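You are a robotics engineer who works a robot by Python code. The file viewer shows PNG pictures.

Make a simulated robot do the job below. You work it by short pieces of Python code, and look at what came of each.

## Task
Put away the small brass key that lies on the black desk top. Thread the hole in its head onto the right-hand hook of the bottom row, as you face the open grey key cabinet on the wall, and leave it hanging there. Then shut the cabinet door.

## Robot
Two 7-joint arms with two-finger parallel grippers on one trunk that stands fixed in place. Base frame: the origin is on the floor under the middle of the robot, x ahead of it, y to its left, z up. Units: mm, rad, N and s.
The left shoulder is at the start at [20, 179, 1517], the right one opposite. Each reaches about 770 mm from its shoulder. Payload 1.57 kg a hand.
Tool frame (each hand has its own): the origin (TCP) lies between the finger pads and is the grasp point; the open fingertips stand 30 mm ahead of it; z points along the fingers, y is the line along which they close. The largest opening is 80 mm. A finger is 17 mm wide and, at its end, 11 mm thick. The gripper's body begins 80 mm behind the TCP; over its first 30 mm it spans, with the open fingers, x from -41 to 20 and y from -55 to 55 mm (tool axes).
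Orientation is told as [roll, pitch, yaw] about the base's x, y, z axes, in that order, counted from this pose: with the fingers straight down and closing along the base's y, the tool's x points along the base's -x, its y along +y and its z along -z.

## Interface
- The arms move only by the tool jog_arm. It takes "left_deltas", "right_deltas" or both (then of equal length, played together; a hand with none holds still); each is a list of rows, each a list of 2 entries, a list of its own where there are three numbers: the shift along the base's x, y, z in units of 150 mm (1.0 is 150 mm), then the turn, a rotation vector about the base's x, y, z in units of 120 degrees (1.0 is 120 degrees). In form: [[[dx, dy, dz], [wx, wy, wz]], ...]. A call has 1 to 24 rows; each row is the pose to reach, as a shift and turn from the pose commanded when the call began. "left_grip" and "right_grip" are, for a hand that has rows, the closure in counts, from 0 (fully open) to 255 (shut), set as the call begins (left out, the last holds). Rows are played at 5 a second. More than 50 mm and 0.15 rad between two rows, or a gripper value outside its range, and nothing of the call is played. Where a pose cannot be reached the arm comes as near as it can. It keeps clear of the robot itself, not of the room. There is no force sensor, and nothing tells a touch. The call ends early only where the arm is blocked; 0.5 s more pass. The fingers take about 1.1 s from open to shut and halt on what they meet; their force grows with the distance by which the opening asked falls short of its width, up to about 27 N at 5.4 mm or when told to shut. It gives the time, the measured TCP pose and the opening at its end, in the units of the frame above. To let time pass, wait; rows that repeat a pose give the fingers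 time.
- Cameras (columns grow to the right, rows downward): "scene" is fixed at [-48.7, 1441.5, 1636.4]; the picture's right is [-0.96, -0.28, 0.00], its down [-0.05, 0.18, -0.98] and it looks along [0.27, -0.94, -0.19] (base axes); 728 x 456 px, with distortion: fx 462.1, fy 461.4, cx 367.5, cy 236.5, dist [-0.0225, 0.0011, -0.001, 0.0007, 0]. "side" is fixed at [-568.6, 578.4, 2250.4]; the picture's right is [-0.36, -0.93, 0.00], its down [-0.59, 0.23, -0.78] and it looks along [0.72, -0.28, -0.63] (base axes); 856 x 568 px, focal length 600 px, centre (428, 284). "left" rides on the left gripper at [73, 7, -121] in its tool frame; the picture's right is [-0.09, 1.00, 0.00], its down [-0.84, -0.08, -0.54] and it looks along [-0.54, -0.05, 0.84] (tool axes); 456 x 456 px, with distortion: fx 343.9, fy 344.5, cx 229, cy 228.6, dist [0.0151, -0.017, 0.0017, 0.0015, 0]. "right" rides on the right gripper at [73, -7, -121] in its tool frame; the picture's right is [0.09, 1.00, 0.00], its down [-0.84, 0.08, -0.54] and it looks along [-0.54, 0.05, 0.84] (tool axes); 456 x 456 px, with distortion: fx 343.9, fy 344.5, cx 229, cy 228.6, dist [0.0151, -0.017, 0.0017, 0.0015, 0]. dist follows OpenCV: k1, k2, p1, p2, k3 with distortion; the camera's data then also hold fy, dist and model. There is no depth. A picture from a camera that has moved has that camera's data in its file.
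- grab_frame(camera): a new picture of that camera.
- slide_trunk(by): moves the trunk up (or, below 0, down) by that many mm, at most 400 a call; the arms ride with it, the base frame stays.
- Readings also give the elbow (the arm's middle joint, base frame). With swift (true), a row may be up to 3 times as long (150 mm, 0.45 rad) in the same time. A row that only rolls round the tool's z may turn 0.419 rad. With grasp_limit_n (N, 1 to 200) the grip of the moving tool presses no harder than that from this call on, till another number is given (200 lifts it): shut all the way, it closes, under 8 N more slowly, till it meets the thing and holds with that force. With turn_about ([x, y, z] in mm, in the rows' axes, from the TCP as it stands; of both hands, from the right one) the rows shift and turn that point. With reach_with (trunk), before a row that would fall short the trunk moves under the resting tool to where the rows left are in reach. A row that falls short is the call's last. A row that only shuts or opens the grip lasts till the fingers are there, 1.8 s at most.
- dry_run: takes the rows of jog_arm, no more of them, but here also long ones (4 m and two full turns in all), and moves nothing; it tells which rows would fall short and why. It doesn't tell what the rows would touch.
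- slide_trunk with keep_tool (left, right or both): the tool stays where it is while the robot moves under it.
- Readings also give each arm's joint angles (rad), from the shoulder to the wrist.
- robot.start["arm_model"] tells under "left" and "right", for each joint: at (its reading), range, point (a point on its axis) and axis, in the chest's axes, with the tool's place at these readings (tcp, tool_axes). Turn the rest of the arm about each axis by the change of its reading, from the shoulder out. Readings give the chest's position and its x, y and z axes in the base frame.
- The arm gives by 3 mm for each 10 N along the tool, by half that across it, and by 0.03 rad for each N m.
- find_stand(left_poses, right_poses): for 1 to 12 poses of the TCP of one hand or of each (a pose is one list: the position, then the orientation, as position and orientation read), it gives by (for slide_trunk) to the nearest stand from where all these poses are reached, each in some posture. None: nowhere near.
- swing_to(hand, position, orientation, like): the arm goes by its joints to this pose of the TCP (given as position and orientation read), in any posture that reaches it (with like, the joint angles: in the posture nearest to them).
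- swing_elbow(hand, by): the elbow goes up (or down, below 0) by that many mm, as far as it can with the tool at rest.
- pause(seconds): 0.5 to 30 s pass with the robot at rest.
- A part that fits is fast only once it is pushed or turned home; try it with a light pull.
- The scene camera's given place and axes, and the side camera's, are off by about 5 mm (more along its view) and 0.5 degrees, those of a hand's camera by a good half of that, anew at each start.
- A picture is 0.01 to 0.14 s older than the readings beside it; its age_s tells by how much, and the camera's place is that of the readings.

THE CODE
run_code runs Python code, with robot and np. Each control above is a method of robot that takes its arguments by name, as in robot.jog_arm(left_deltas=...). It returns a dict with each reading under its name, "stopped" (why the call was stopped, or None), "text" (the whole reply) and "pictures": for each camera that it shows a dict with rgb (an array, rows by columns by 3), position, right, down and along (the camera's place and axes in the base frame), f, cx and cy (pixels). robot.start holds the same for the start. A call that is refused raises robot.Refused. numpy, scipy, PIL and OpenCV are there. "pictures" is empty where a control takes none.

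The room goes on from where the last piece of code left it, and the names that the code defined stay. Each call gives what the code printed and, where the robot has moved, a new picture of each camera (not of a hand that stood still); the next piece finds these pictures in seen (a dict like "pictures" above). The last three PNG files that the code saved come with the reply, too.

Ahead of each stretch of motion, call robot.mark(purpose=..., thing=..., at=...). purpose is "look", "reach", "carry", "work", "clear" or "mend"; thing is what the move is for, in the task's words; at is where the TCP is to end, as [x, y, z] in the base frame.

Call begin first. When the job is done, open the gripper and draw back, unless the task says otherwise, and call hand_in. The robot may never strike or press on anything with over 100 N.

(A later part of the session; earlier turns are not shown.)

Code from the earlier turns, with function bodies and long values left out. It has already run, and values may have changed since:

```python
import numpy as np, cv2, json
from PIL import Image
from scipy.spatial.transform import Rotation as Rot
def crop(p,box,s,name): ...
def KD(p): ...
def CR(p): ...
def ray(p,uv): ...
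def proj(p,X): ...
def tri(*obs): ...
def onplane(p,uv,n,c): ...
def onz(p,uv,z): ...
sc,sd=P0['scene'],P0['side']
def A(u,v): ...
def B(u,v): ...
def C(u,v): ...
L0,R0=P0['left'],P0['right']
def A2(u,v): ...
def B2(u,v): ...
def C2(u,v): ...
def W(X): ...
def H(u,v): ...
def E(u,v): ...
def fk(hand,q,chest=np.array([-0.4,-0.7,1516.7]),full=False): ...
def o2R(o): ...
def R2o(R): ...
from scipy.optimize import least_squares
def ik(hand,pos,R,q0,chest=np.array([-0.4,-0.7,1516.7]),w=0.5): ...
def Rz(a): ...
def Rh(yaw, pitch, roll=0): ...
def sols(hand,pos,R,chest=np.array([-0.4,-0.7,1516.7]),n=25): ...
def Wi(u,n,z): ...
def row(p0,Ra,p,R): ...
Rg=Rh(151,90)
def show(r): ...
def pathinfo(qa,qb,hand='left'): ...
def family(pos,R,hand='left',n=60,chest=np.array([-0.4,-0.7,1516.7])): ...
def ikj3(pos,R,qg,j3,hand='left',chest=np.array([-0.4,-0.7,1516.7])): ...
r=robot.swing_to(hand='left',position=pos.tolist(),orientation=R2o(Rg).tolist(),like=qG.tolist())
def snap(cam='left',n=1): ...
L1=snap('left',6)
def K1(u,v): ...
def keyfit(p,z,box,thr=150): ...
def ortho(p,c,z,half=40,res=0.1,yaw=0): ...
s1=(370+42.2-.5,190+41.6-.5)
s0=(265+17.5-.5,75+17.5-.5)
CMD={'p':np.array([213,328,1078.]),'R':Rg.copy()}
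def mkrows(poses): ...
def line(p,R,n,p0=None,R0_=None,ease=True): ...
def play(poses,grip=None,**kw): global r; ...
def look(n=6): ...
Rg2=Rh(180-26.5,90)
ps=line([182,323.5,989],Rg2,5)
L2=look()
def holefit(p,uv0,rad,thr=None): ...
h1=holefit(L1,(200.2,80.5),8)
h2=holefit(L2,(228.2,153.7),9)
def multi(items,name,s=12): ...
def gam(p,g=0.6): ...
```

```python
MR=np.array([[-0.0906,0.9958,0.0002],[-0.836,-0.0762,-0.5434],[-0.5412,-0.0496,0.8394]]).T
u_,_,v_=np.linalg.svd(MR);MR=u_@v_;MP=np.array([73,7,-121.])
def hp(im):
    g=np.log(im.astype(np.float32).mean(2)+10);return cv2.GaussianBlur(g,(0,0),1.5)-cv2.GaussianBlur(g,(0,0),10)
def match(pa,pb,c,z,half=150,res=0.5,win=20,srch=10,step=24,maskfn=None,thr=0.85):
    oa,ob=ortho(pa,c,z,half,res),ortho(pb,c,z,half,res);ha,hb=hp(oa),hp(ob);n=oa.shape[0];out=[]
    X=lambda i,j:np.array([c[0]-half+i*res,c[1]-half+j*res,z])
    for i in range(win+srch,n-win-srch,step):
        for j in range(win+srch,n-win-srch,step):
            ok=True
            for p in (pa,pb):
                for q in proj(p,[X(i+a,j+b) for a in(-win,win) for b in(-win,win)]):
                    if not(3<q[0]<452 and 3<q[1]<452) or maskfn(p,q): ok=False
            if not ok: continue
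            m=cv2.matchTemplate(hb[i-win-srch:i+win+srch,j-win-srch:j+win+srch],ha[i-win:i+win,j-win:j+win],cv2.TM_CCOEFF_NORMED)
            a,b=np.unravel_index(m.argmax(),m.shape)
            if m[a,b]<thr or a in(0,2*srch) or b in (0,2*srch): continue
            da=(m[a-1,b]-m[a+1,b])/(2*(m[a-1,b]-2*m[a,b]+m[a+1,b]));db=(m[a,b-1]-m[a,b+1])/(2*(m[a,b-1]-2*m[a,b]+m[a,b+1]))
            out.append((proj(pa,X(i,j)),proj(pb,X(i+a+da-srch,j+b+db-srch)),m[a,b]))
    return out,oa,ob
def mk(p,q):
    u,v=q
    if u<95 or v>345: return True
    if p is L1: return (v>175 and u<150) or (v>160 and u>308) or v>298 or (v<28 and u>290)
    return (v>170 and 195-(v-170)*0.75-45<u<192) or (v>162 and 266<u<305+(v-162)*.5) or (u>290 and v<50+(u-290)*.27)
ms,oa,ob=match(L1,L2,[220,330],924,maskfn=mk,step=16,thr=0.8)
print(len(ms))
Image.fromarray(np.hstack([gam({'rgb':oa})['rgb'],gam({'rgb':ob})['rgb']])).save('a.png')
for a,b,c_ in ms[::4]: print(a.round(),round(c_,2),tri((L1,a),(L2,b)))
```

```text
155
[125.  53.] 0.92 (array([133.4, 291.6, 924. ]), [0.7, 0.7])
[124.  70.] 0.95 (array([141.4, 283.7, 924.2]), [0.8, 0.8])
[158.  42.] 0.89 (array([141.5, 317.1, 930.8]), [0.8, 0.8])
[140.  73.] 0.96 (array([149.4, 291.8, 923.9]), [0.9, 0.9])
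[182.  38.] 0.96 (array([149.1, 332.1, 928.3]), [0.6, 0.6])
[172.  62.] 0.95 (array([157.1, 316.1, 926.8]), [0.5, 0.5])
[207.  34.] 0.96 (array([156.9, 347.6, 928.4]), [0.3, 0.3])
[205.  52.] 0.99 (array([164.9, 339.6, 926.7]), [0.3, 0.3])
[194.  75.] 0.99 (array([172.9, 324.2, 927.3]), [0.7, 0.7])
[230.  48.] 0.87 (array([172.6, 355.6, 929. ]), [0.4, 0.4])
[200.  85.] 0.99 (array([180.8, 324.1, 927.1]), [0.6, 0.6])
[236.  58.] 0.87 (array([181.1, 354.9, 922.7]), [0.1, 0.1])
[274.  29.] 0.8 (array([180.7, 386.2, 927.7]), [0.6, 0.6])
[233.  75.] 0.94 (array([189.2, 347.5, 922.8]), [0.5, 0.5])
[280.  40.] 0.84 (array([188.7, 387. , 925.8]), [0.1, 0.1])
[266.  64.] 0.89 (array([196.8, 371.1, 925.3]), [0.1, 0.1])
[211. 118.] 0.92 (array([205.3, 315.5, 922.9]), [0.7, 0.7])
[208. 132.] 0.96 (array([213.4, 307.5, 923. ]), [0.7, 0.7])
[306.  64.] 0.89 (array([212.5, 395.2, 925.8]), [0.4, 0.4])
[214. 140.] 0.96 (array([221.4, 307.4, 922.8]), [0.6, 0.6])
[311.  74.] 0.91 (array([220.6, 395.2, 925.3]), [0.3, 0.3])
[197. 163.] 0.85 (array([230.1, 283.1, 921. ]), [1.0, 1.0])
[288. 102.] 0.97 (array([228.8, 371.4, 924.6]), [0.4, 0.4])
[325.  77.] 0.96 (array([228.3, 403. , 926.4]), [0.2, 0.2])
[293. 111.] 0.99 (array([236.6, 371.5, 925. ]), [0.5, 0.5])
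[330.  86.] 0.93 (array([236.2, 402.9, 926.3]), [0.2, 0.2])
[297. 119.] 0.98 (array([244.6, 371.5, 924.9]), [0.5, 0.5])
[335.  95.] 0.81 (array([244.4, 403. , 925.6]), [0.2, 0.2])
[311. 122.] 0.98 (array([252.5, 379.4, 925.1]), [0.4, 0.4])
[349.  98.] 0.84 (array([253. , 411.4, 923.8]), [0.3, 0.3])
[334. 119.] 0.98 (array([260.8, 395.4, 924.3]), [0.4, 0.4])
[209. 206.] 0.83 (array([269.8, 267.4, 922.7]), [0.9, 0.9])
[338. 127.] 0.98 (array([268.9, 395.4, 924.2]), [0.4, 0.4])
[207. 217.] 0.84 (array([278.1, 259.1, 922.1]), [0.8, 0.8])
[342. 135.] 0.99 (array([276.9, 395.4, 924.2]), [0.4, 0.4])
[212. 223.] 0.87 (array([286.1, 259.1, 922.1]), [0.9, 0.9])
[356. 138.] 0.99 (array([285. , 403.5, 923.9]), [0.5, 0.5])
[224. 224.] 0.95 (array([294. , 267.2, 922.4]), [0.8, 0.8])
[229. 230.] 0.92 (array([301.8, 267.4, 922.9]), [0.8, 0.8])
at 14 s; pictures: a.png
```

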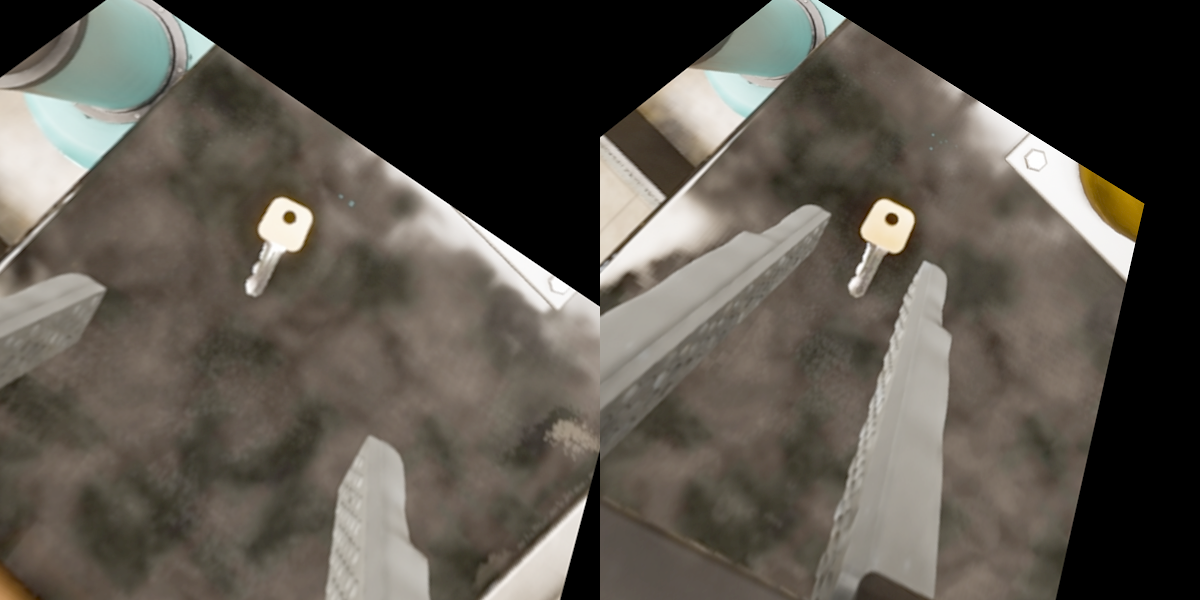

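```python
K_,D_=KD(L1)
def pj(cp,cR,X):
    c=(np.atleast_2d(X)-cp)@cR;x=c[:,0]/c[:,2];y=c[:,1]/c[:,2];r2=x*x+y*y;k=1+D_[0]*r2+D_[1]*r2*r2
    return np.c_[K_[0,0]*(x*k+2*D_[2]*x*y+D_[3]*(r2+2*x*x))+K_[0,2],K_[1,1]*(y*k+D_[2]*(r2+2*y*y)+2*D_[3]*x*y)+K_[1,2]]
def und(uv): 
    x=cv2.undistortPoints(np.array(uv,float).reshape(-1,1,2),K_,D_)[:,0];return np.c_[x,np.ones(len(x))]
FC=[(80.1,-1,1,(140.75,179.9)),(80.1,-1,-1,(148.5,209.3)),(40,-1,1,(182.6,176.4)),(40,-1,-1,(188,206.6)),(40,1,1,(270.1,168.7)),(40,1,-1,(269.8,201.6)),(80.1,1,1,(313.7,165.3)),(80.1,1,-1,(312.2,198))]
good=[m for m in ms if np.linalg.norm(onz(L1,m[0],924)[:2]-[190,319])>38]
ua=und([m[0] for m in good]);ub=np.array([m[1] for m in good])
def unpack(x):
    mp=MP+x[:3];mR=Rot.from_rotvec(x[3:6]).as_matrix()@MR;T=[]
    for i,p in enumerate((L1,L2)):
        d=x[6+6*i:12+6*i];T.append((p['tp']+d[:3],Rot.from_rotvec(d[3:]).as_matrix()@p['tR']))
    return mp,mR,T
def res(x):
    mp,mR,T=unpack(x);zd,dl,hw=x[18:21];hole=x[21:24];cams=[(t+R@mp,R@mR) for t,R in T]
    d=ua@cams[0][1].T;X=cams[0][0]+d*((zd-cams[0][0][2])/d[:,2])[:,None]
    e=(pj(*cams[1],X)-ub).ravel()/0.5;e=np.sign(e)*np.sqrt(np.log1p(e*e))*0.6
    f=np.concatenate([(pj(mp,mR,[sx*hw,sy*(w/2+dl),30])[0]-uv)/(0.3 if sx>0 else 0.8) for w,sy,sx,uv in FC])
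    h=np.r_[pj(*cams[0],hole)[0]-h1[0],pj(*cams[1],hole)[0]-h2[0]]/0.15
    return np.r_[e,f,h,x[:3]/2,x[3:6]/0.004,x[6:9]/0.4,x[9:12]/0.002,x[12:15]/0.4,x[15:18]/0.002,(hw-8.5)/0.5]
x0=np.r_[np.zeros(18),923,0.5,8.5,178,325,926]
s=least_squares(res,x0,x_scale=np.r_[[1]*3,[.003]*3,[1]*3,[.003]*3,[1]*3,[.003]*3,[1]*6]);sd_=np.sqrt(np.diag(np.linalg.inv(s.jac.T@s.jac)))
print(s.x.round(4));print(sd_.round(4));print(s.fun[-39:].round(1))
mp,mR,T=unpack(s.x)
def recam(p,tp,tR):
    q=dict(p);q['position']=tp+tR@mp;R=tR@mR;q['right'],q['down'],q['along']=R.T;return q
L2c=recam(L2,*T[1]);Image.fromarray(ortho(L2c,[182,323.5],s.x[23],yaw=-26.5)).save('a.png')
```

```text
[ 1.001000e+00  6.992000e-01  1.805300e+00  2.400000e-03 -3.100000e-03
 -8.000000e-04  2.271000e-01 -3.856000e-01 -5.490000e-02 -1.200000e-03
 -9.000000e-04  2.100000e-03 -2.271000e-01  3.856000e-01  5.490000e-02
 -0.000000e+00  4.000000e-04 -1.800000e-03  9.164532e+02  5.745000e-01
  8.381900e+00  1.796237e+02  3.249979e+02  9.175393e+02]
[6.0980e-01 5.2480e-01 8.8130e-01 2.8000e-03 2.8000e-03 2.1000e-03
 3.4780e-01 3.3460e-01 3.9300e-01 1.7000e-03 1.8000e-03 1.5000e-03
 3.4780e-01 3.3460e-01 3.9300e-01 1.6000e-03 1.7000e-03 1.5000e-03
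 1.8415e+00 1.8830e-01 1.2340e-01 6.2810e-01 5.5950e-01 1.9325e+00]
[ 0.1 -0.6 -0.1  1.2 -0.1 -0.5  0.1  0.7 -0.2  0.9  1.4 -1.2 -0.2  0.1
 -0.1 -0.7 -0.5  0.2  0.4 -0.2  0.5  0.3  0.9  0.6 -0.8 -0.2  0.6 -1.
 -0.1 -0.6 -0.5  1.1 -0.6  1.   0.1 -0.   0.2 -0.9 -0.2]
at 14 s; pictures: a.png
```

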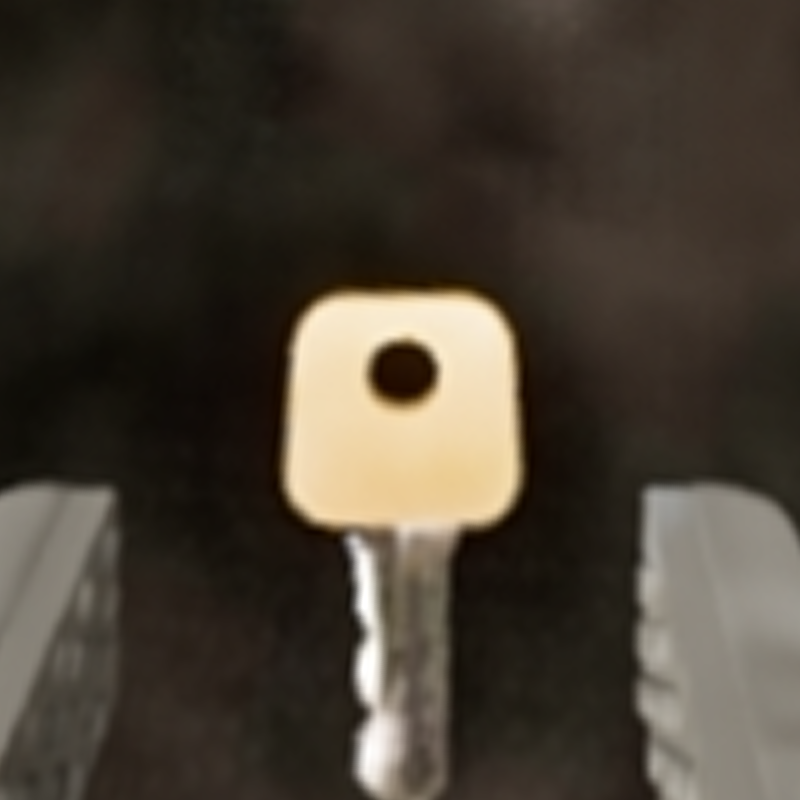

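```python
play(line([184.6,322.4,952.5],Rg2,4),grip=150)
L3=look()
crop(gam(L3,0.7),(160,130,300,280),7,'a.png')
S3=snap('scene',6);crop(S3,(375,385,435,440),14,'b.png')
```

```text
stopped None | cmd [184.6 322.4 952.5] [ 0.     0.    -0.463]
time: 14.9
left_position: [185.1, 322.9, 952.6]
left_orientation: [-0.002, 0.006, -0.463]
left_width: 33.0
left_joint angles: [-0.422, 0.368, 0.14, 1.682, -2.735, 1.309, 2.585]
left_elbow: [-66.9, 292.0, 1258.4]
left joints allow a turn about the tool's z of: [6.283, -0.524]
chest position: [-0.5, -0.7, 1516.6]
at 15 s; pictures: scene, left, side, a.png, b.png
```

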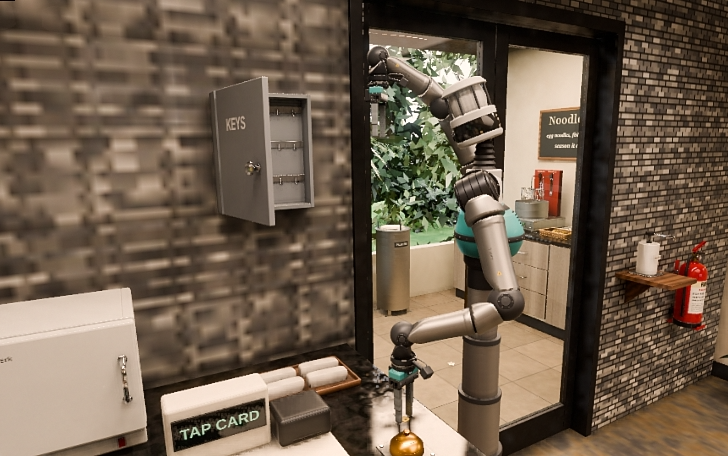

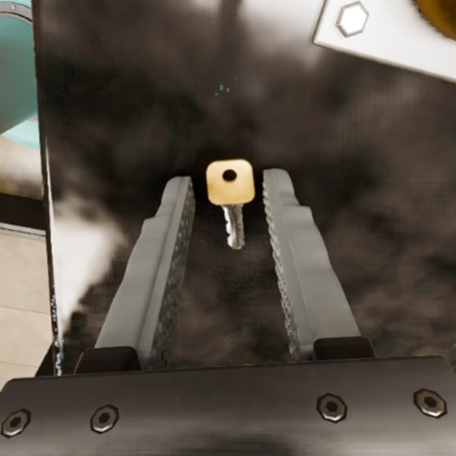

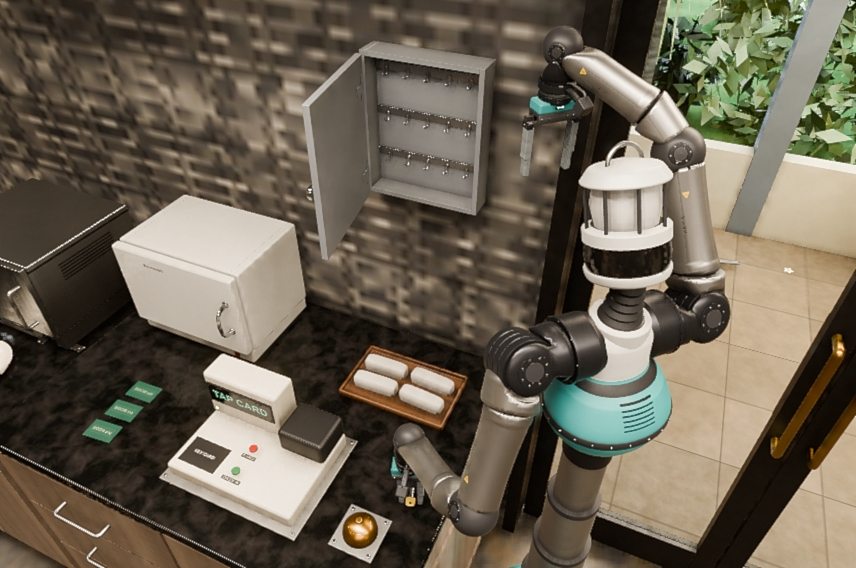

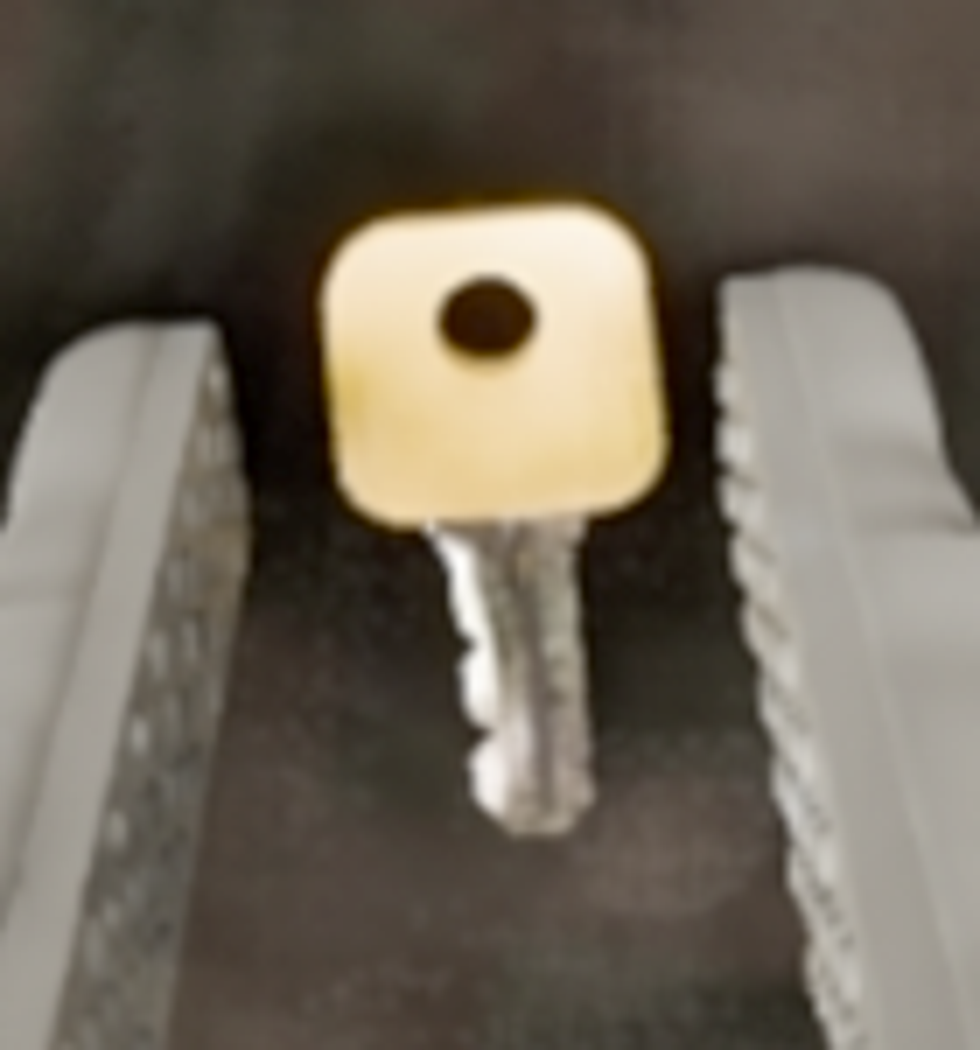

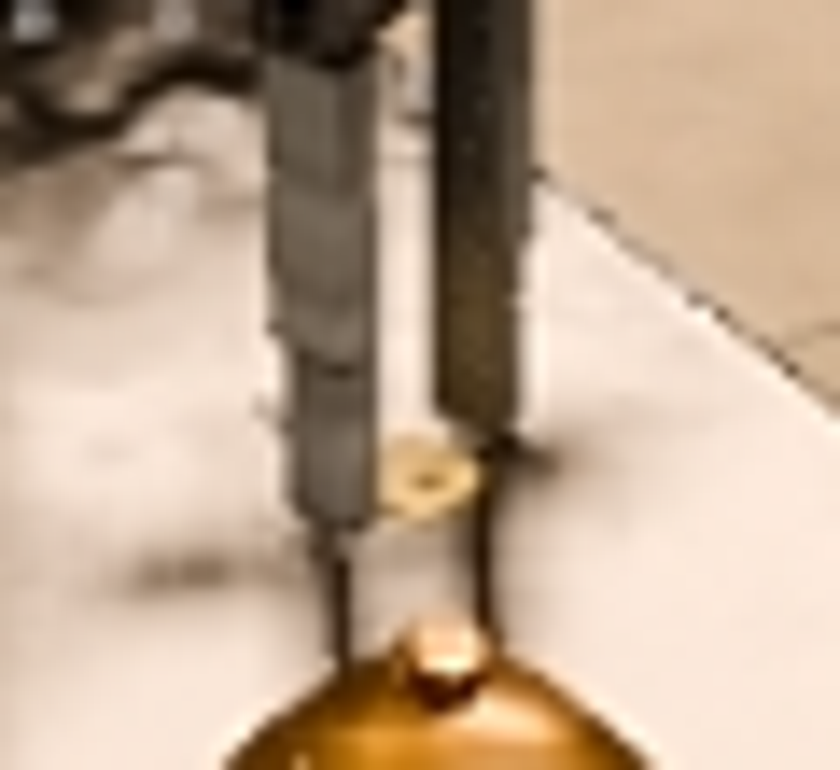

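```python
h3=holefit(L3,(229.3,175),10);print(h3,(L3['tR'].T@(L3['position']-L3['tp'])).round(2))
def mk(p,q):
    u,v=q
    if u<95 or v>345: return True
    if p is L1: return (v>175 and u<150) or (v>160 and u>308) or v>298 or (v<28 and u>290)
    if p is L2: return (v>170 and 195-(v-170)*0.75-45<u<192) or (v>162 and 266<u<305+(v-162)*.5) or (u>290 and v<50+(u-290)*.27)
    return (v>170 and 195-(v-170)*0.5-40<u<198) or (v>162 and 258<u<300+(v-162)*.5) or (u>305 and v<50+(u-305)*.27)
Ls=[L1,L2,L3];MS={}
for a,b in((0,1),(0,2),(1,2)):
    m,_,_=match(Ls[a],Ls[b],[220,330],923,maskfn=mk,step=12,thr=0.9)
    m=[k for k in m if np.linalg.norm(onz(Ls[a],k[0],923)[:2]-[190,319])>42]
    MS[a,b]=(und([k[0] for k in m]),np.array([k[1] for k in m]));print(a,b,len(m))
hs=[h1[0],h2[0],h3[0]]
def unpack(x):
    mp=MP+x[:3];mR=Rot.from_rotvec(x[3:6]).as_matrix()@MR;T=[]
    for i,p in enumerate(Ls):
        d=x[12+6*i:18+6*i];T.append((p['tp']+d[:3],Rot.from_rotvec(d[3:]).as_matrix()@p['tR']))
    return mp,mR,T
def res(x,dbg=False):
    mp,mR,T=unpack(x);zd,dl,hw=x[6:9];hole=x[9:12];cams=[(t+R@mp,R@mR) for t,R in T];E_=[]
    for (a,b),(ua,ub) in MS.items():
        d=ua@cams[a][1].T;X=cams[a][0]+d*((zd-cams[a][0][2])/d[:,2])[:,None]
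        e=(pj(*cams[b],X)-ub).ravel()/0.3
        if dbg: print(a,b,np.median(np.abs(e))*.3)
        E_.append(np.sign(e)*np.sqrt(np.log1p(e*e))*0.5)
    f=np.concatenate([(pj(mp,mR,[sx*hw,sy*(w/2+dl),30])[0]-uv)/(0.3 if sx>0 else 0.8) for w,sy,sx,uv in FC])
    h=np.concatenate([pj(*c,hole)[0]-q for c,q in zip(cams,hs)])/0.25
    return np.r_[np.concatenate(E_),f,h,x[:3]/2,x[3:6]/0.004,x[12:]/np.tile([.4]*3+[.002]*3,len(Ls)),(hw-8.5)/0.5]
x0=np.r_[np.zeros(6),921,0.5,8.5,178,325,924,np.zeros(18)]
s=least_squares(res,x0,x_scale=np.r_[[1]*3,[.003]*3,[1]*6,([1]*3+[.003]*3)*3]);sd_=np.sqrt(np.diag(np.linalg.inv(s.jac.T@s.jac)))
np.set_printoptions(suppress=True,linewidth=160)
print(s.x.round(4));print(sd_.round(4));res(s.x,True)
mp,mR,T=unpack(s.x);print('gap',T[2][0][2]-30-s.x[6])
print(tri((L1,h1[0]),(L3,h3[0])),tri((L2,h2[0]),(L3,h3[0])))
```

```text
(array([229.07017288, 175.21726074]), array([12.10297699, 14.17675323])) [  73.3     6.56 -120.78]
0 1 124
0 2 50
1 2 143
[  1.1722   0.2868   1.849    0.0001  -0.0042  -0.0015 918.1879   0.5732   8.387  179.8973 325.7805 919.1001   0.3294  -0.1941  -0.1272  -0.      -0.0014
   0.0029   0.3199   0.7519   0.2012   0.0009  -0.001   -0.0007  -0.6493  -0.5578  -0.074   -0.0014   0.0013  -0.002 ]
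[0.5625 0.4663 0.8744 0.0025 0.0023 0.0021 1.3207 0.1883 0.1234 0.5642 0.4492 1.5105 0.3345 0.3231 0.3858 0.0016 0.0016 0.0013 0.2533 0.2541 0.2606 0.0014
 0.0014 0.0012 0.2802 0.276  0.333  0.0017 0.0014 0.0012]
0 1 0.18360001652006022
0 2 0.27024581001396086
1 2 0.20502739092734149
gap 4.338093894337362
(array([178.7, 325.3, 923.6]), [0.7, 0.7]) (array([182.6, 323.6, 913.5]), [0.0, 0.0])
at 15 s; pictures: none, as the robot has not moved
```

```python
play(line([184.6,322.4,947.2],Rg2,2))
L4=look()
h4=holefit(L4,(229.3,179),10);print(h4,L4['position'])
crop(gam(L4,0.7),(160,130,300,280),7,'a.png')
S4=snap('scene',6);crop(S4,(375,385,435,440),14,'b.png')
```

```text
stopped None | cmd [184.6 322.4 947.2] [ 0.     0.    -0.463]
time: 15.6
left_position: [184.5, 323.1, 949.9]
left_orientation: [0.0, 0.008, -0.464]
left_width: 33.0
left_joint angles: [-0.417, 0.365, 0.136, 1.669, -2.74, 1.302, 2.583]
left_elbow: [-63.9, 287.9, 1257.2]
left joints allow a turn about the tool's z of: [6.283, -0.524]
chest position: [-0.2, -0.9, 1516.8]
(array([229.68858948, 178.6496376 ]), array([12.14184875, 14.50365753])) [ 123.2  360.2 1071.5]
at 16 s; pictures: scene, side, a.png, b.png
```

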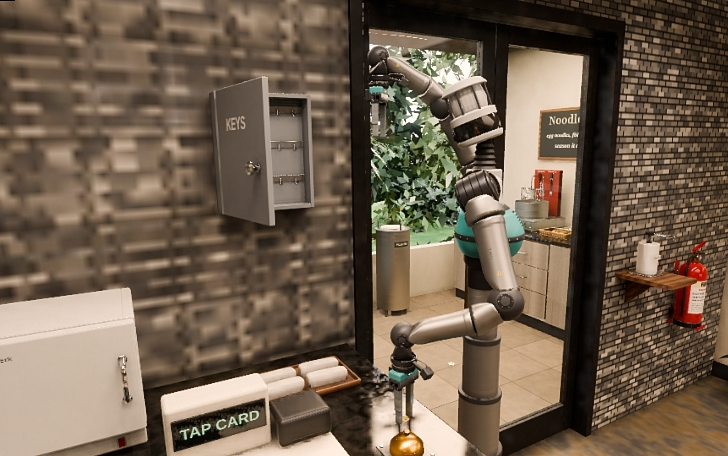

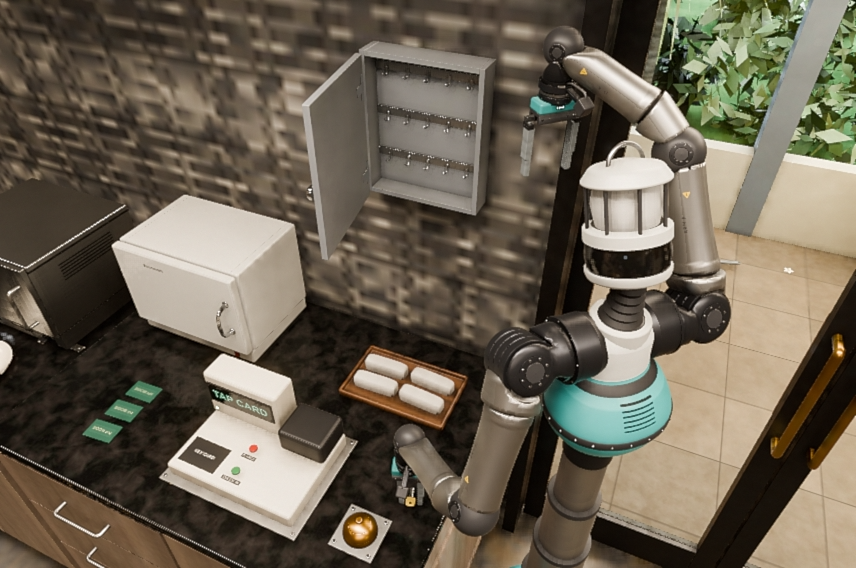

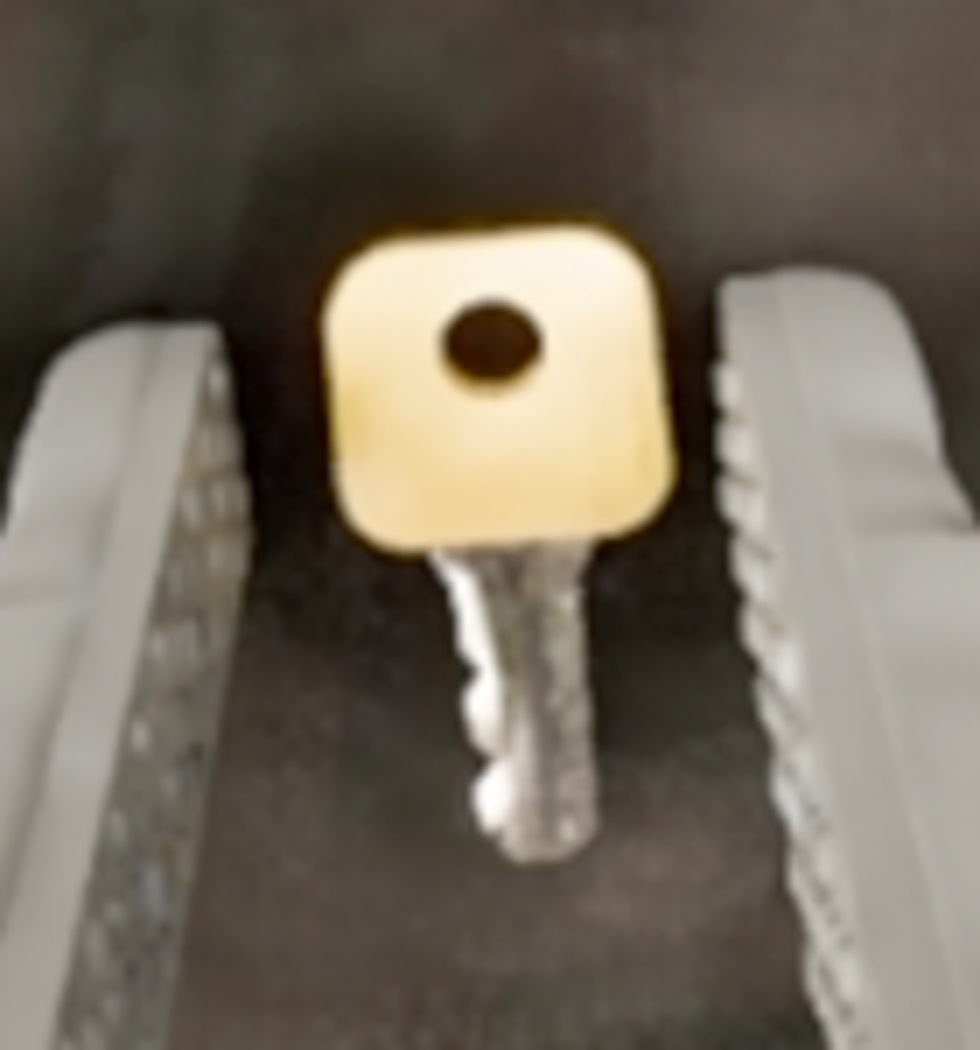

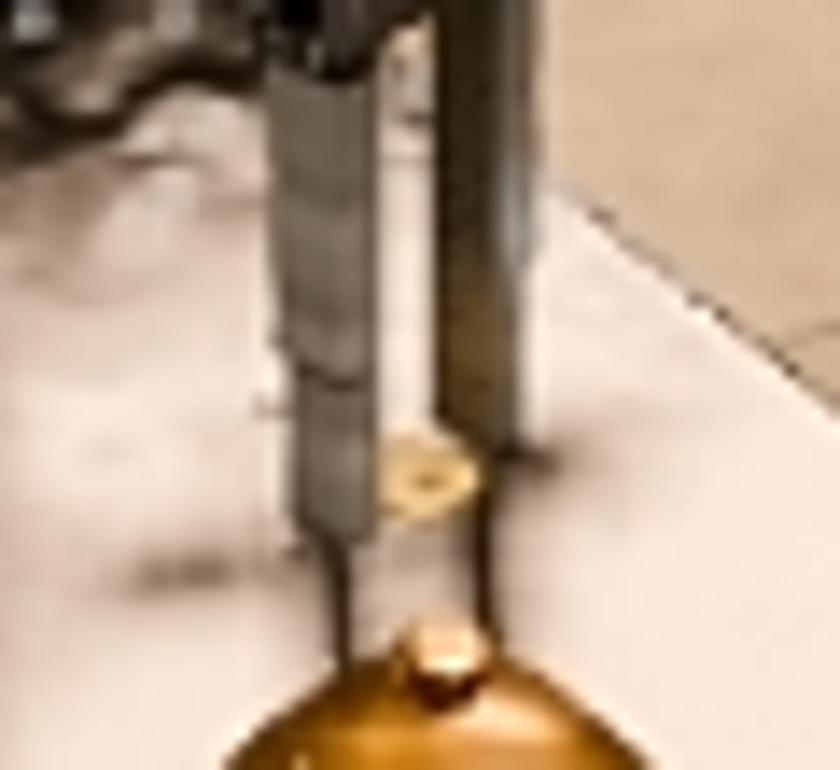

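```python
pg=np.array([184.6,322.4,948.8])
play([(pg,Rg2)]*4,grip=255,grasp_limit_n=11)
L5=look()
h5=holefit(L5,(228,179),10);print(h5)
crop(gam(L5,0.7),(160,130,300,280),7,'a.png')
```

```text
stopped None | cmd [184.6 322.4 948.8] [ 0.     0.    -0.463]
time: 16.6
left_position: [184.5, 321.0, 950.4]
left_orientation: [-0.001, 0.0, -0.464]
left_width: 22.6
left_joint angles: [-0.419, 0.365, 0.138, 1.67, -2.738, 1.295, 2.581]
left_elbow: [-63.4, 289.2, 1260.7]
left joints allow a turn about the tool's z of: [6.283, -0.524]
chest position: [0.3, -0.8, 1516.6]
(array([226.21386642, 176.59947662]), array([11.79345932, 14.86885681]))
at 17 s; pictures: scene, left, side, a.png
```

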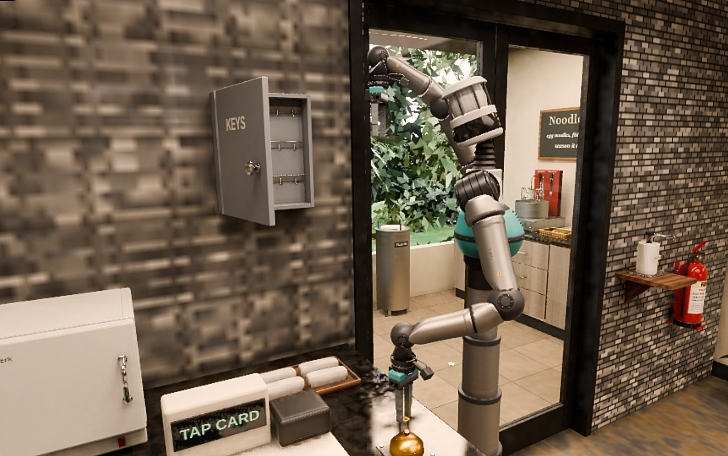

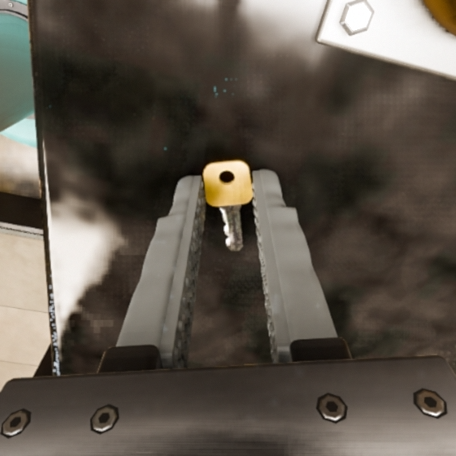

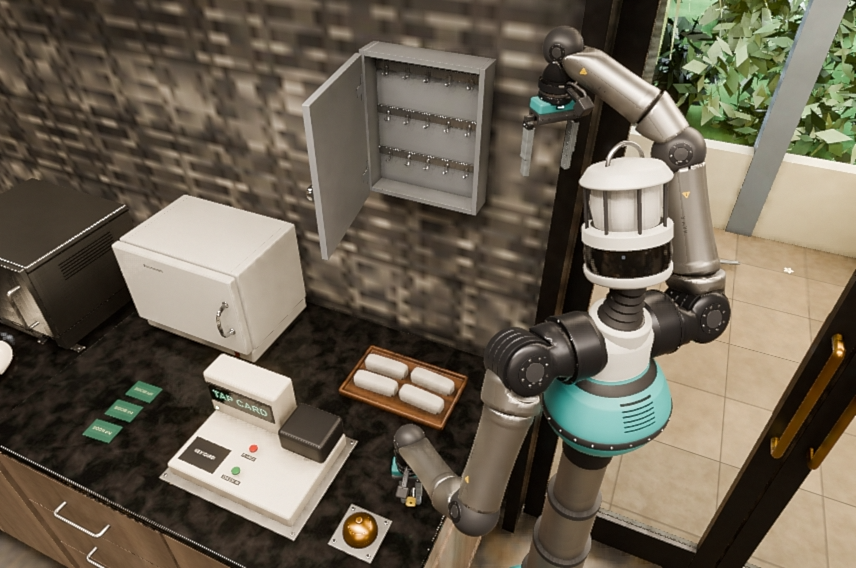

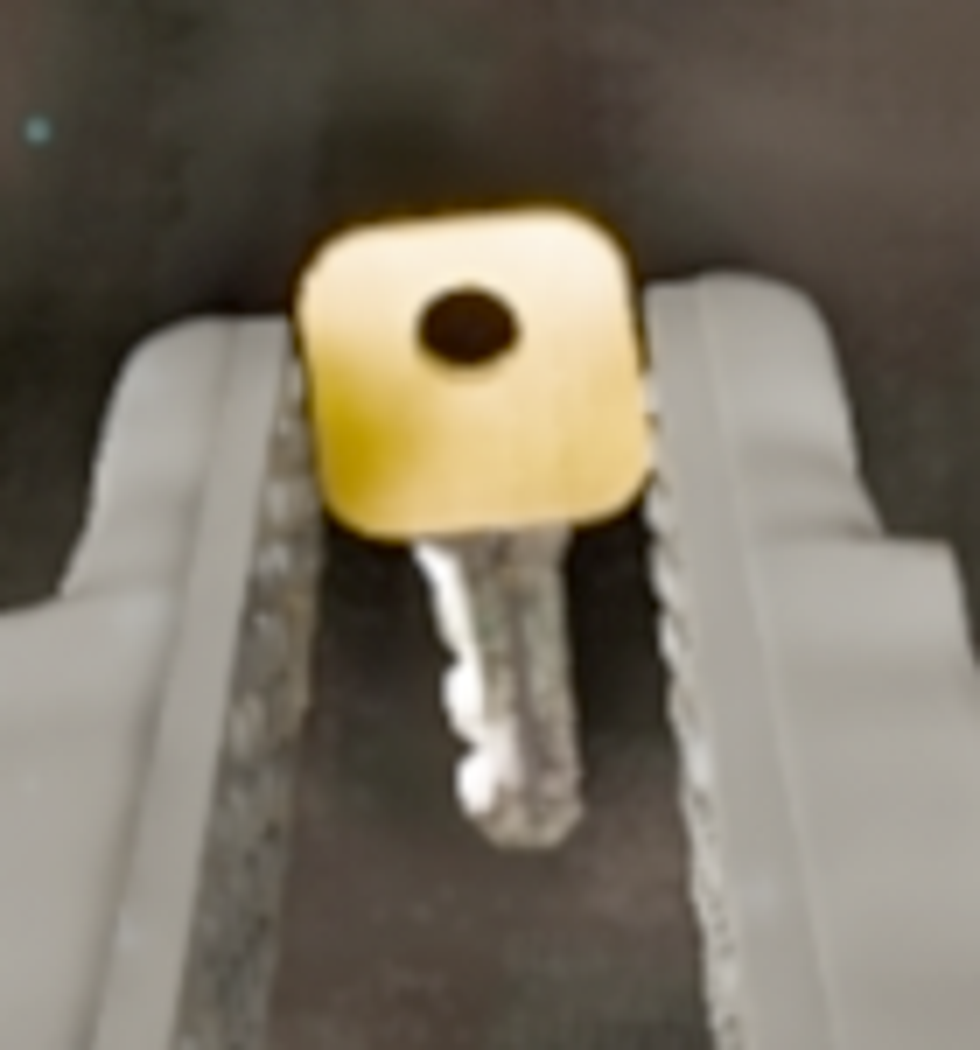

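```python
robot.mark(purpose='carry',thing='small brass key',at=Wi(46,-12,1544).round().tolist())
play(line([192,324,1030],Rg2,5))
L6=look()
h6=holefit(L6,(226,177),10);print(h6)
crop(gam(L6,0.7),(160,130,300,280),7,'a.png')
crop(snap('scene',6),(370,355,440,440),10,'b.png')
```

```text
stopped None | cmd [ 192.  324. 1030.] [ 0.     0.    -0.463]
time: 18.0
left_position: [191.0, 323.6, 1029.8]
left_orientation: [-0.001, 0.0, -0.464]
left_width: 22.6
left_joint angles: [-0.478, 0.417, 0.227, 1.977, -2.67, 1.555, 2.649]
left_elbow: [-76.6, 305.9, 1269.8]
left joints allow a turn about the tool's z of: [6.283, -0.524]
chest position: [-0.2, 0.1, 1516.5]
(array([226.20477524, 176.73154144]), array([12.29838028, 15.30171967]))
at 18 s; pictures: scene, left, side, a.png, b.png
```

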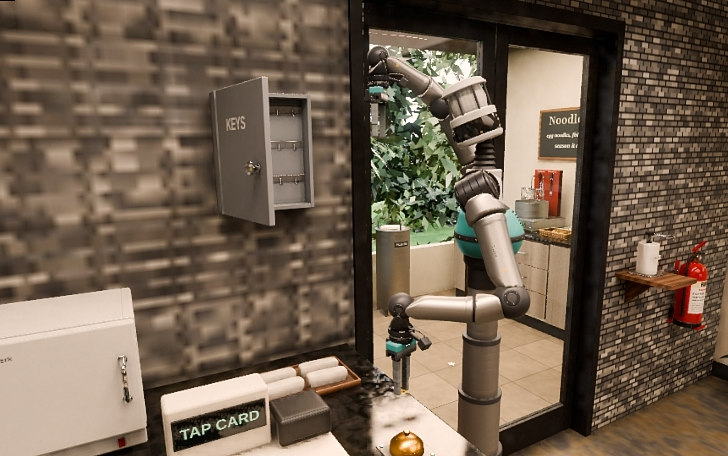

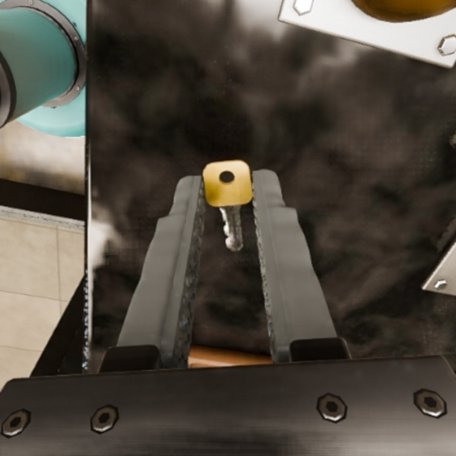

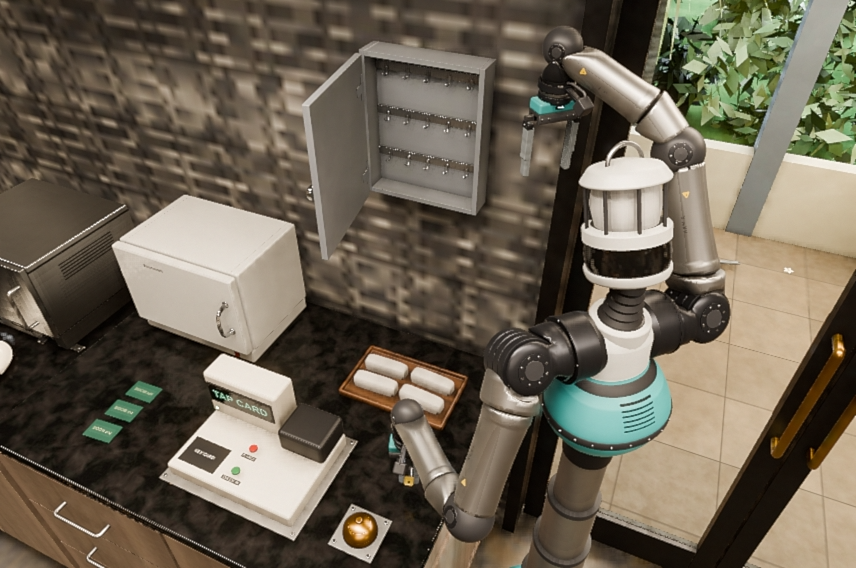

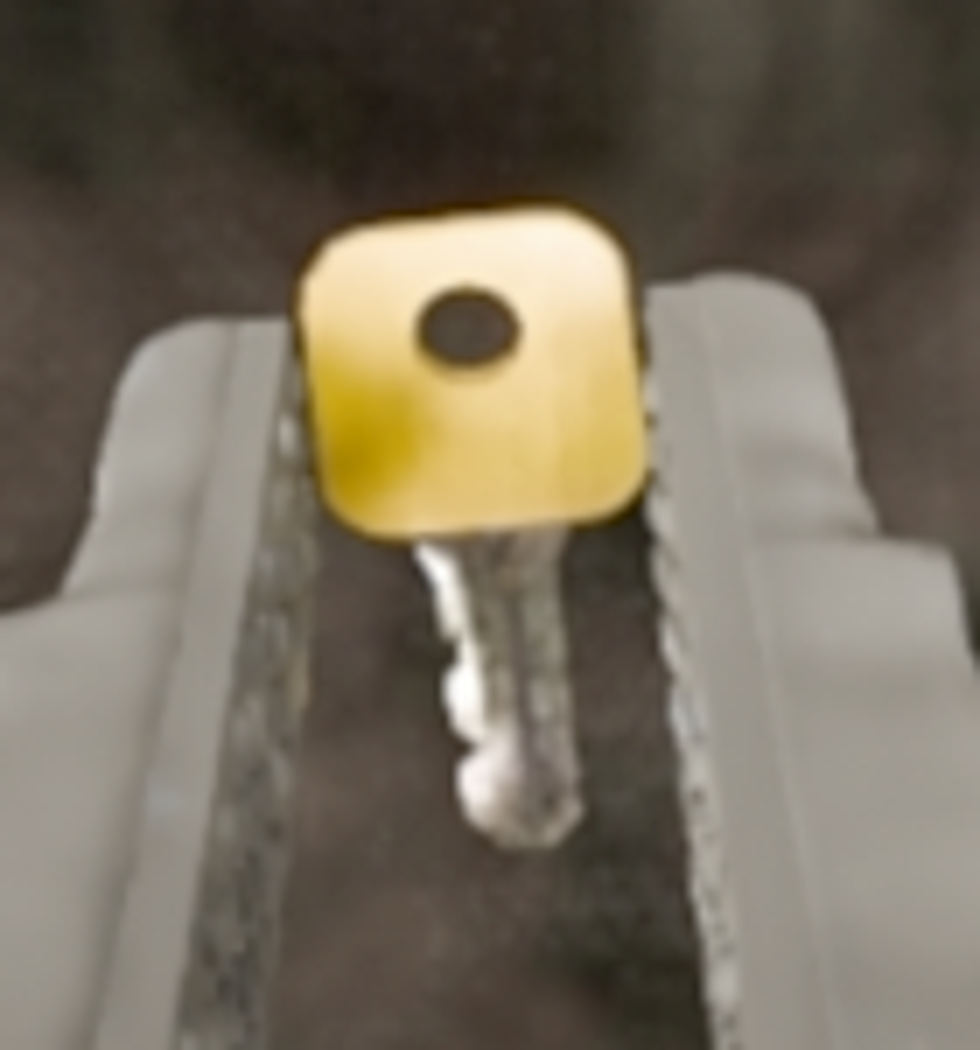

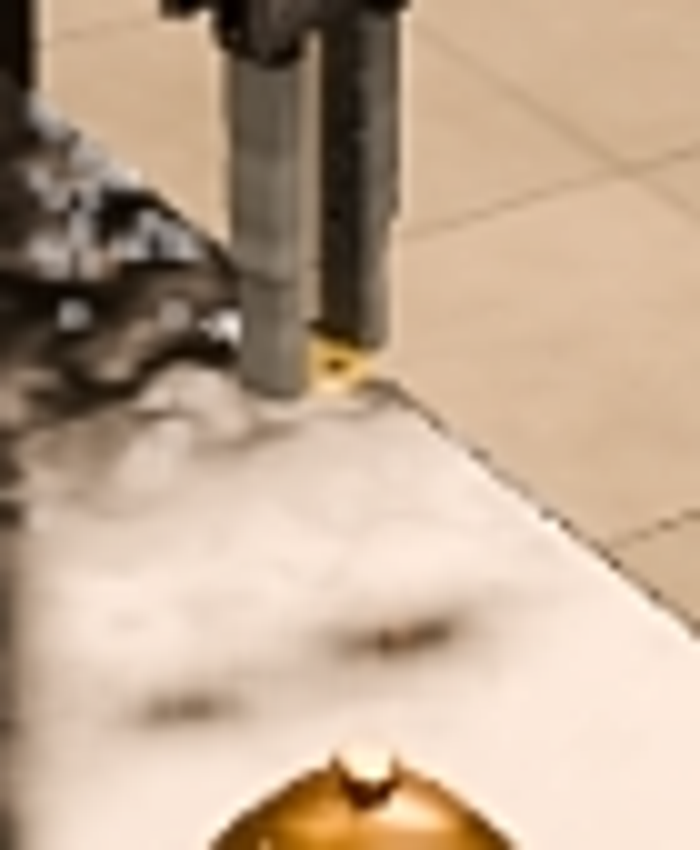

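```python
qa=np.array(r['left_joint angles'])
pV1=Wi(52,105,1580);RV1=Rh(-45,32)
for j3 in (-0.6,-0.9,-1.2,-1.5):
    q,e=ikj3(pV1,RV1,np.array([1.78,0.52,-0.9,1.2,-1.62,1.58,-0.06]),j3);print(q.round(2),round(e,2),fk('left',q,full=True)[2][3].round(),pathinfo(qa,q)[0])
qV,_=ikj3(pV1,RV1,np.array([1.78,0.52,-0.9,1.2,-1.62,1.58,-0.06]),-1.1)
for s in np.linspace(0,1,13):
    p,R,pts=fk('left',qa+(qV-qa)*s,full=True)
    print(round(s,2),'tip',(p+30*R[:,2]).round(),W(p+30*R[:,2]).round(),'cam',W(p+R@[73,7,-121]).round(),'wr',W(pts[5]).round(),'el',pts[3].round(),R[:,2].round(1))
c={'position':pV1+RV1@mp,'f':343.9,'fy':344.5,'cx':229,'cy':228.6,'dist':D_};c['right'],c['down'],c['along']=(RV1@mR).T
print(proj(c,[Wi(46+53*i,-28,1528) for i in range(5)]))
```

```text
[ 1.37  0.73 -0.6   1.65 -1.7   1.4  -0.  ] 0.0 [ 247.  361. 1494.] {'dev': 138, 'L': 744, 'rot': 3.6, 'dq': np.float64(7.1), 'xmax': 534, 'elmin': np.float64(302.0)}
[ 1.54  0.86 -0.9   1.65 -1.54  1.21  0.01] 0.0 [ 226.  385. 1528.] {'dev': 145, 'L': 751, 'rot': 3.62, 'dq': np.float64(8.0), 'xmax': 531, 'elmin': np.float64(302.0)}
[ 1.74  0.93 -1.2   1.65 -1.4   1.05 -0.01] 0.0 [ 209.  397. 1560.] {'dev': 154, 'L': 763, 'rot': 3.65, 'dq': np.float64(8.9), 'xmax': 528, 'elmin': np.float64(302.0)}
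[ 1.95  0.96 -1.5   1.65 -1.26  0.92 -0.05] 0.0 [ 195.  401. 1589.] {'dev': 167, 'L': 780, 'rot': 3.69, 'dq': np.float64(9.8), 'xmax': 524, 'elmin': np.float64(302.0)}
0.0 tip [ 190.  323. 1000.] [ -44.  478. 1000.] cam [ -61.  550. 1151.] wr [ -44.  478. 1240.] el [ -77.  302. 1270.] [-0. -0. -1.]
0.08 tip [ 273.  279. 1023.] [ -17.  389. 1024.] cam [ -13.  487. 1160.] wr [ -22.  430. 1260.] el [ -30.  310. 1260.] [ 0.1 -0.1 -1. ]
0.17 tip [ 343.  238. 1060.] [   4.  310. 1060.] cam [  30.  422. 1182.] wr [  -3.  387. 1287.] el [  17.  318. 1260.] [ 0.2 -0.2 -0.9]
0.25 tip [ 401.  200. 1104.] [  18.  243. 1104.] cam [  65.  358. 1217.] wr [  13.  349. 1320.] el [  63.  326. 1268.] [ 0.3 -0.3 -0.9]
0.33 tip [ 446.  168. 1154.] [  26.  188. 1154.] cam [  90.  299. 1263.] wr [  25.  317. 1357.] el [ 105.  334. 1284.] [ 0.4 -0.4 -0.8]
0.42 tip [ 480.  141. 1206.] [  32.  145. 1206.] cam [ 106.  247. 1317.] wr [  34.  291. 1397.] el [ 142.  341. 1307.] [ 0.4 -0.4 -0.8]
0.5 tip [ 505.  120. 1258.] [  34.  113. 1258.] cam [ 112.  205. 1376.] wr [  41.  272. 1438.] el [ 174.  349. 1336.] [ 0.4 -0.5 -0.8]
0.58 tip [ 522.  106. 1310.] [  36.   90. 1310.] cam [ 110.  173. 1436.] wr [  46.  258. 1481.] el [ 199.  357. 1369.] [ 0.5 -0.5 -0.7]
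0.67 tip [ 534.   97. 1361.] [  39.   75. 1361.] cam [ 102.  152. 1496.] wr [  49.  251. 1524.] el [ 216.  364. 1405.] [ 0.5 -0.5 -0.7]
0.75 tip [ 541.   93. 1411.] [  41.   68. 1411.] cam [  90.  142. 1554.] wr [  52.  250. 1567.] el [ 226.  372. 1443.] [ 0.5 -0.6 -0.6]
0.83 tip [ 545.   94. 1462.] [  45.   66. 1462.] cam [  76.  142. 1608.] wr [  53.  255. 1609.] el [ 229.  379. 1480.] [ 0.5 -0.6 -0.6]
0.92 tip [ 545.  100. 1512.] [  48.   70. 1512.] cam [  60.  151. 1659.] wr [  53.  266. 1651.] el [ 225.  387. 1516.] [ 0.6 -0.6 -0.6]
1.0 tip [ 541.  109. 1564.] [  52.   80. 1564.] cam [  45.  169. 1706.] wr [  52.  283. 1691.] el [ 215.  394. 1549.] [ 0.6 -0.6 -0.5]
[[233.27793385  84.21973511]
 [159.39873671  91.36083635]
 [ 87.08108115  98.33357332]
 [ 16.38007239 105.27729013]
 [-52.1844987  112.37498264]]
at 18 s; pictures: none, as the robot has not moved
```

```python
n=24;w=Rot.from_matrix(RV1@CMD['R'].T).as_rotvec();print(np.linalg.norm(w),w/np.linalg.norm(w))
v=np.r_[0.35,0.7,np.ones(n-5),0.8,0.55,0.25];ss=np.cumsum(v)/v.sum()
pa=CMD['p'];c1=np.array([400,260,1130.]);c2=Wi(50,135,1420)
carry=[((1-s)**3*pa+3*s*(1-s)**2*c1+3*s*s*(1-s)*c2+s**3*pV1,Rot.from_rotvec(w*s).as_matrix()@CMD['R']) for s in ss]
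prev=(CMD['p'],CMD['R']);q=qa.copy()
for p,R in carry:
    q,e=ik('left',p,R,q)
    print(round(np.linalg.norm(p-prev[0])),round(Rot.from_matrix(R@prev[1].T).magnitude(),3),W(p+30*R[:,2]).round(),W(p+R@MP).round(),q.round(2),round(e,1));prev=(p,R)
print(robot.dry_run(left_deltas=mkrows(carry))['text'])
print(robot.dry_run(left_deltas=mkrows(carry[1::2]+[(Wi(46,30,1585),Rh(-45,45)),(Wi(46,-15,1540),Rh(-45,45)),(Wi(46,-15,1530),Rh(-45,20))]))['text'])
```

```text
2.8594808335448336 [-0.39740587  0.28609129  0.87190616]
12 0.046 [ -38.  469. 1005.] [ -54.  540. 1156.] [-0.42  0.41  0.23  1.96 -2.66  1.6   2.68] 0.0
23 0.092 [ -30.  450. 1016.] [ -45.  521. 1167.] [-0.33  0.4   0.23  1.93 -2.63  1.7   2.75] 0.0
33 0.132 [ -20.  424. 1034.] [ -34.  495. 1185.] [-0.2   0.38  0.23  1.88 -2.61  1.82  2.85] 0.0
34 0.132 [ -11.  398. 1053.] [ -23.  469. 1205.] [-0.07  0.36  0.24  1.83 -2.59  1.93  2.96] 0.0
34 0.132 [  -3.  372. 1075.] [ -14.  444. 1226.] [ 0.04  0.29  0.29  1.78 -2.61  2.01  3.  ] 9.1
34 0.132 [   4.  347. 1098.] [  -6.  419. 1250.] [ 0.12  0.22  0.37  1.73 -2.66  2.01  3.  ] 33.0
34 0.132 [  10.  323. 1124.] [   2.  395. 1275.] [ 0.22  0.09  0.46  1.71 -2.79  2.01  3.  ] 55.7
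35 0.132 [  15.  299. 1150.] [   8.  372. 1301.] [ 0.32 -0.    0.57  1.68 -2.86  2.01  3.  ] 76.2
35 0.132 [  20.  276. 1178.] [  14.  350. 1328.] [ 0.4  -0.05  0.66  1.63 -2.86  2.01  3.  ] 97.6
35 0.132 [  24.  254. 1206.] [  19.  329. 1356.] [ 0.49 -0.1   0.76  1.61 -2.86  2.01  3.  ] 119.6
35 0.132 [  27.  233. 1236.] [  24.  309. 1385.] [ 0.55 -0.18  0.87  1.65 -2.86  2.01  3.  ] 141.6
34 0.132 [  30.  213. 1266.] [  27.  290. 1414.] [ 0.61 -0.29  1.    1.74 -2.86  2.01  3.  ] 163.0
34 0.132 [  33.  194. 1296.] [  30.  273. 1444.] [ 0.7  -0.4   1.14  1.83 -2.86  2.01  3.  ] 183.1
34 0.132 [  35.  176. 1326.] [  33.  256. 1474.] [ 0.81 -0.4   1.24  1.76 -2.86  2.01  3.  ] 202.9
33 0.132 [  38.  159. 1356.] [  36.  240. 1503.] [ 0.92 -0.4   1.36  1.7  -2.86  2.01  3.  ] 222.8
32 0.132 [  40.  144. 1387.] [  37.  226. 1533.] [ 1.04 -0.4   1.5   1.65 -2.86  2.01  3.  ] 242.4
31 0.132 [  41.  130. 1416.] [  39.  214. 1562.] [ 1.16 -0.4   1.66  1.61 -2.86  2.01  3.  ] 261.0
30 0.132 [  43.  117. 1445.] [  40.  202. 1590.] [ 1.29 -0.4   1.87  1.6  -2.86  2.01  3.  ] 277.9
29 0.132 [  45.  106. 1473.] [  42.  192. 1617.] [ 1.74 -0.4   2.57  1.97 -2.86  2.01  3.  ] 284.8
28 0.132 [  47.   97. 1500.] [  43.  184. 1644.] [ 1.8  -0.4   2.57  1.89 -2.86  1.9   3.  ] 290.2
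26 0.132 [  49.   89. 1526.] [  44.  177. 1669.] [ 1.87 -0.4   2.57  1.79 -2.86  1.74  3.  ] 295.9
20 0.106 [  50.   84. 1546.] [  44.  172. 1688.] [ 1.92 -0.4   2.57  1.7  -2.86  1.58  3.  ] 300.2
13 0.073 [  52.   81. 1558.] [  45.  170. 1700.] [ 1.96 -0.4   2.57  1.63 -2.86  1.43  3.  ] 302.8
6 0.033 [  52.   80. 1564.] [  45.  169. 1706.] [ 1.99 -0.4   2.57  1.58 -2.86  1.33  3.  ] 303.8
left hand would fall short: row 5, 6, 7, 8, 9, 10, 11, 12, 13, 14, 15, 16, 17, 18, 19, 20, 21, 22, 23, 24 (row 5: joint 6, 7 at its end (1 is at the shoulder); short by 9.0 mm and 0.035 rad; another posture of the arm reaches the last pose; with reach_with the robot looks for a place from which the rows are in reach)
left hand would fall short: row 3, 4, 5, 6, 7, 8, 9, 10, 11, 12, 13, 14, 15 (row 3: joint 6, 7 at its end (1 is at the shoulder); short by 45.0 mm and 0.192 rad; another posture of the arm reaches the last pose; with reach_with the robot looks for a place from which the rows are in reach)
at 18 s; pictures: scene, side
```

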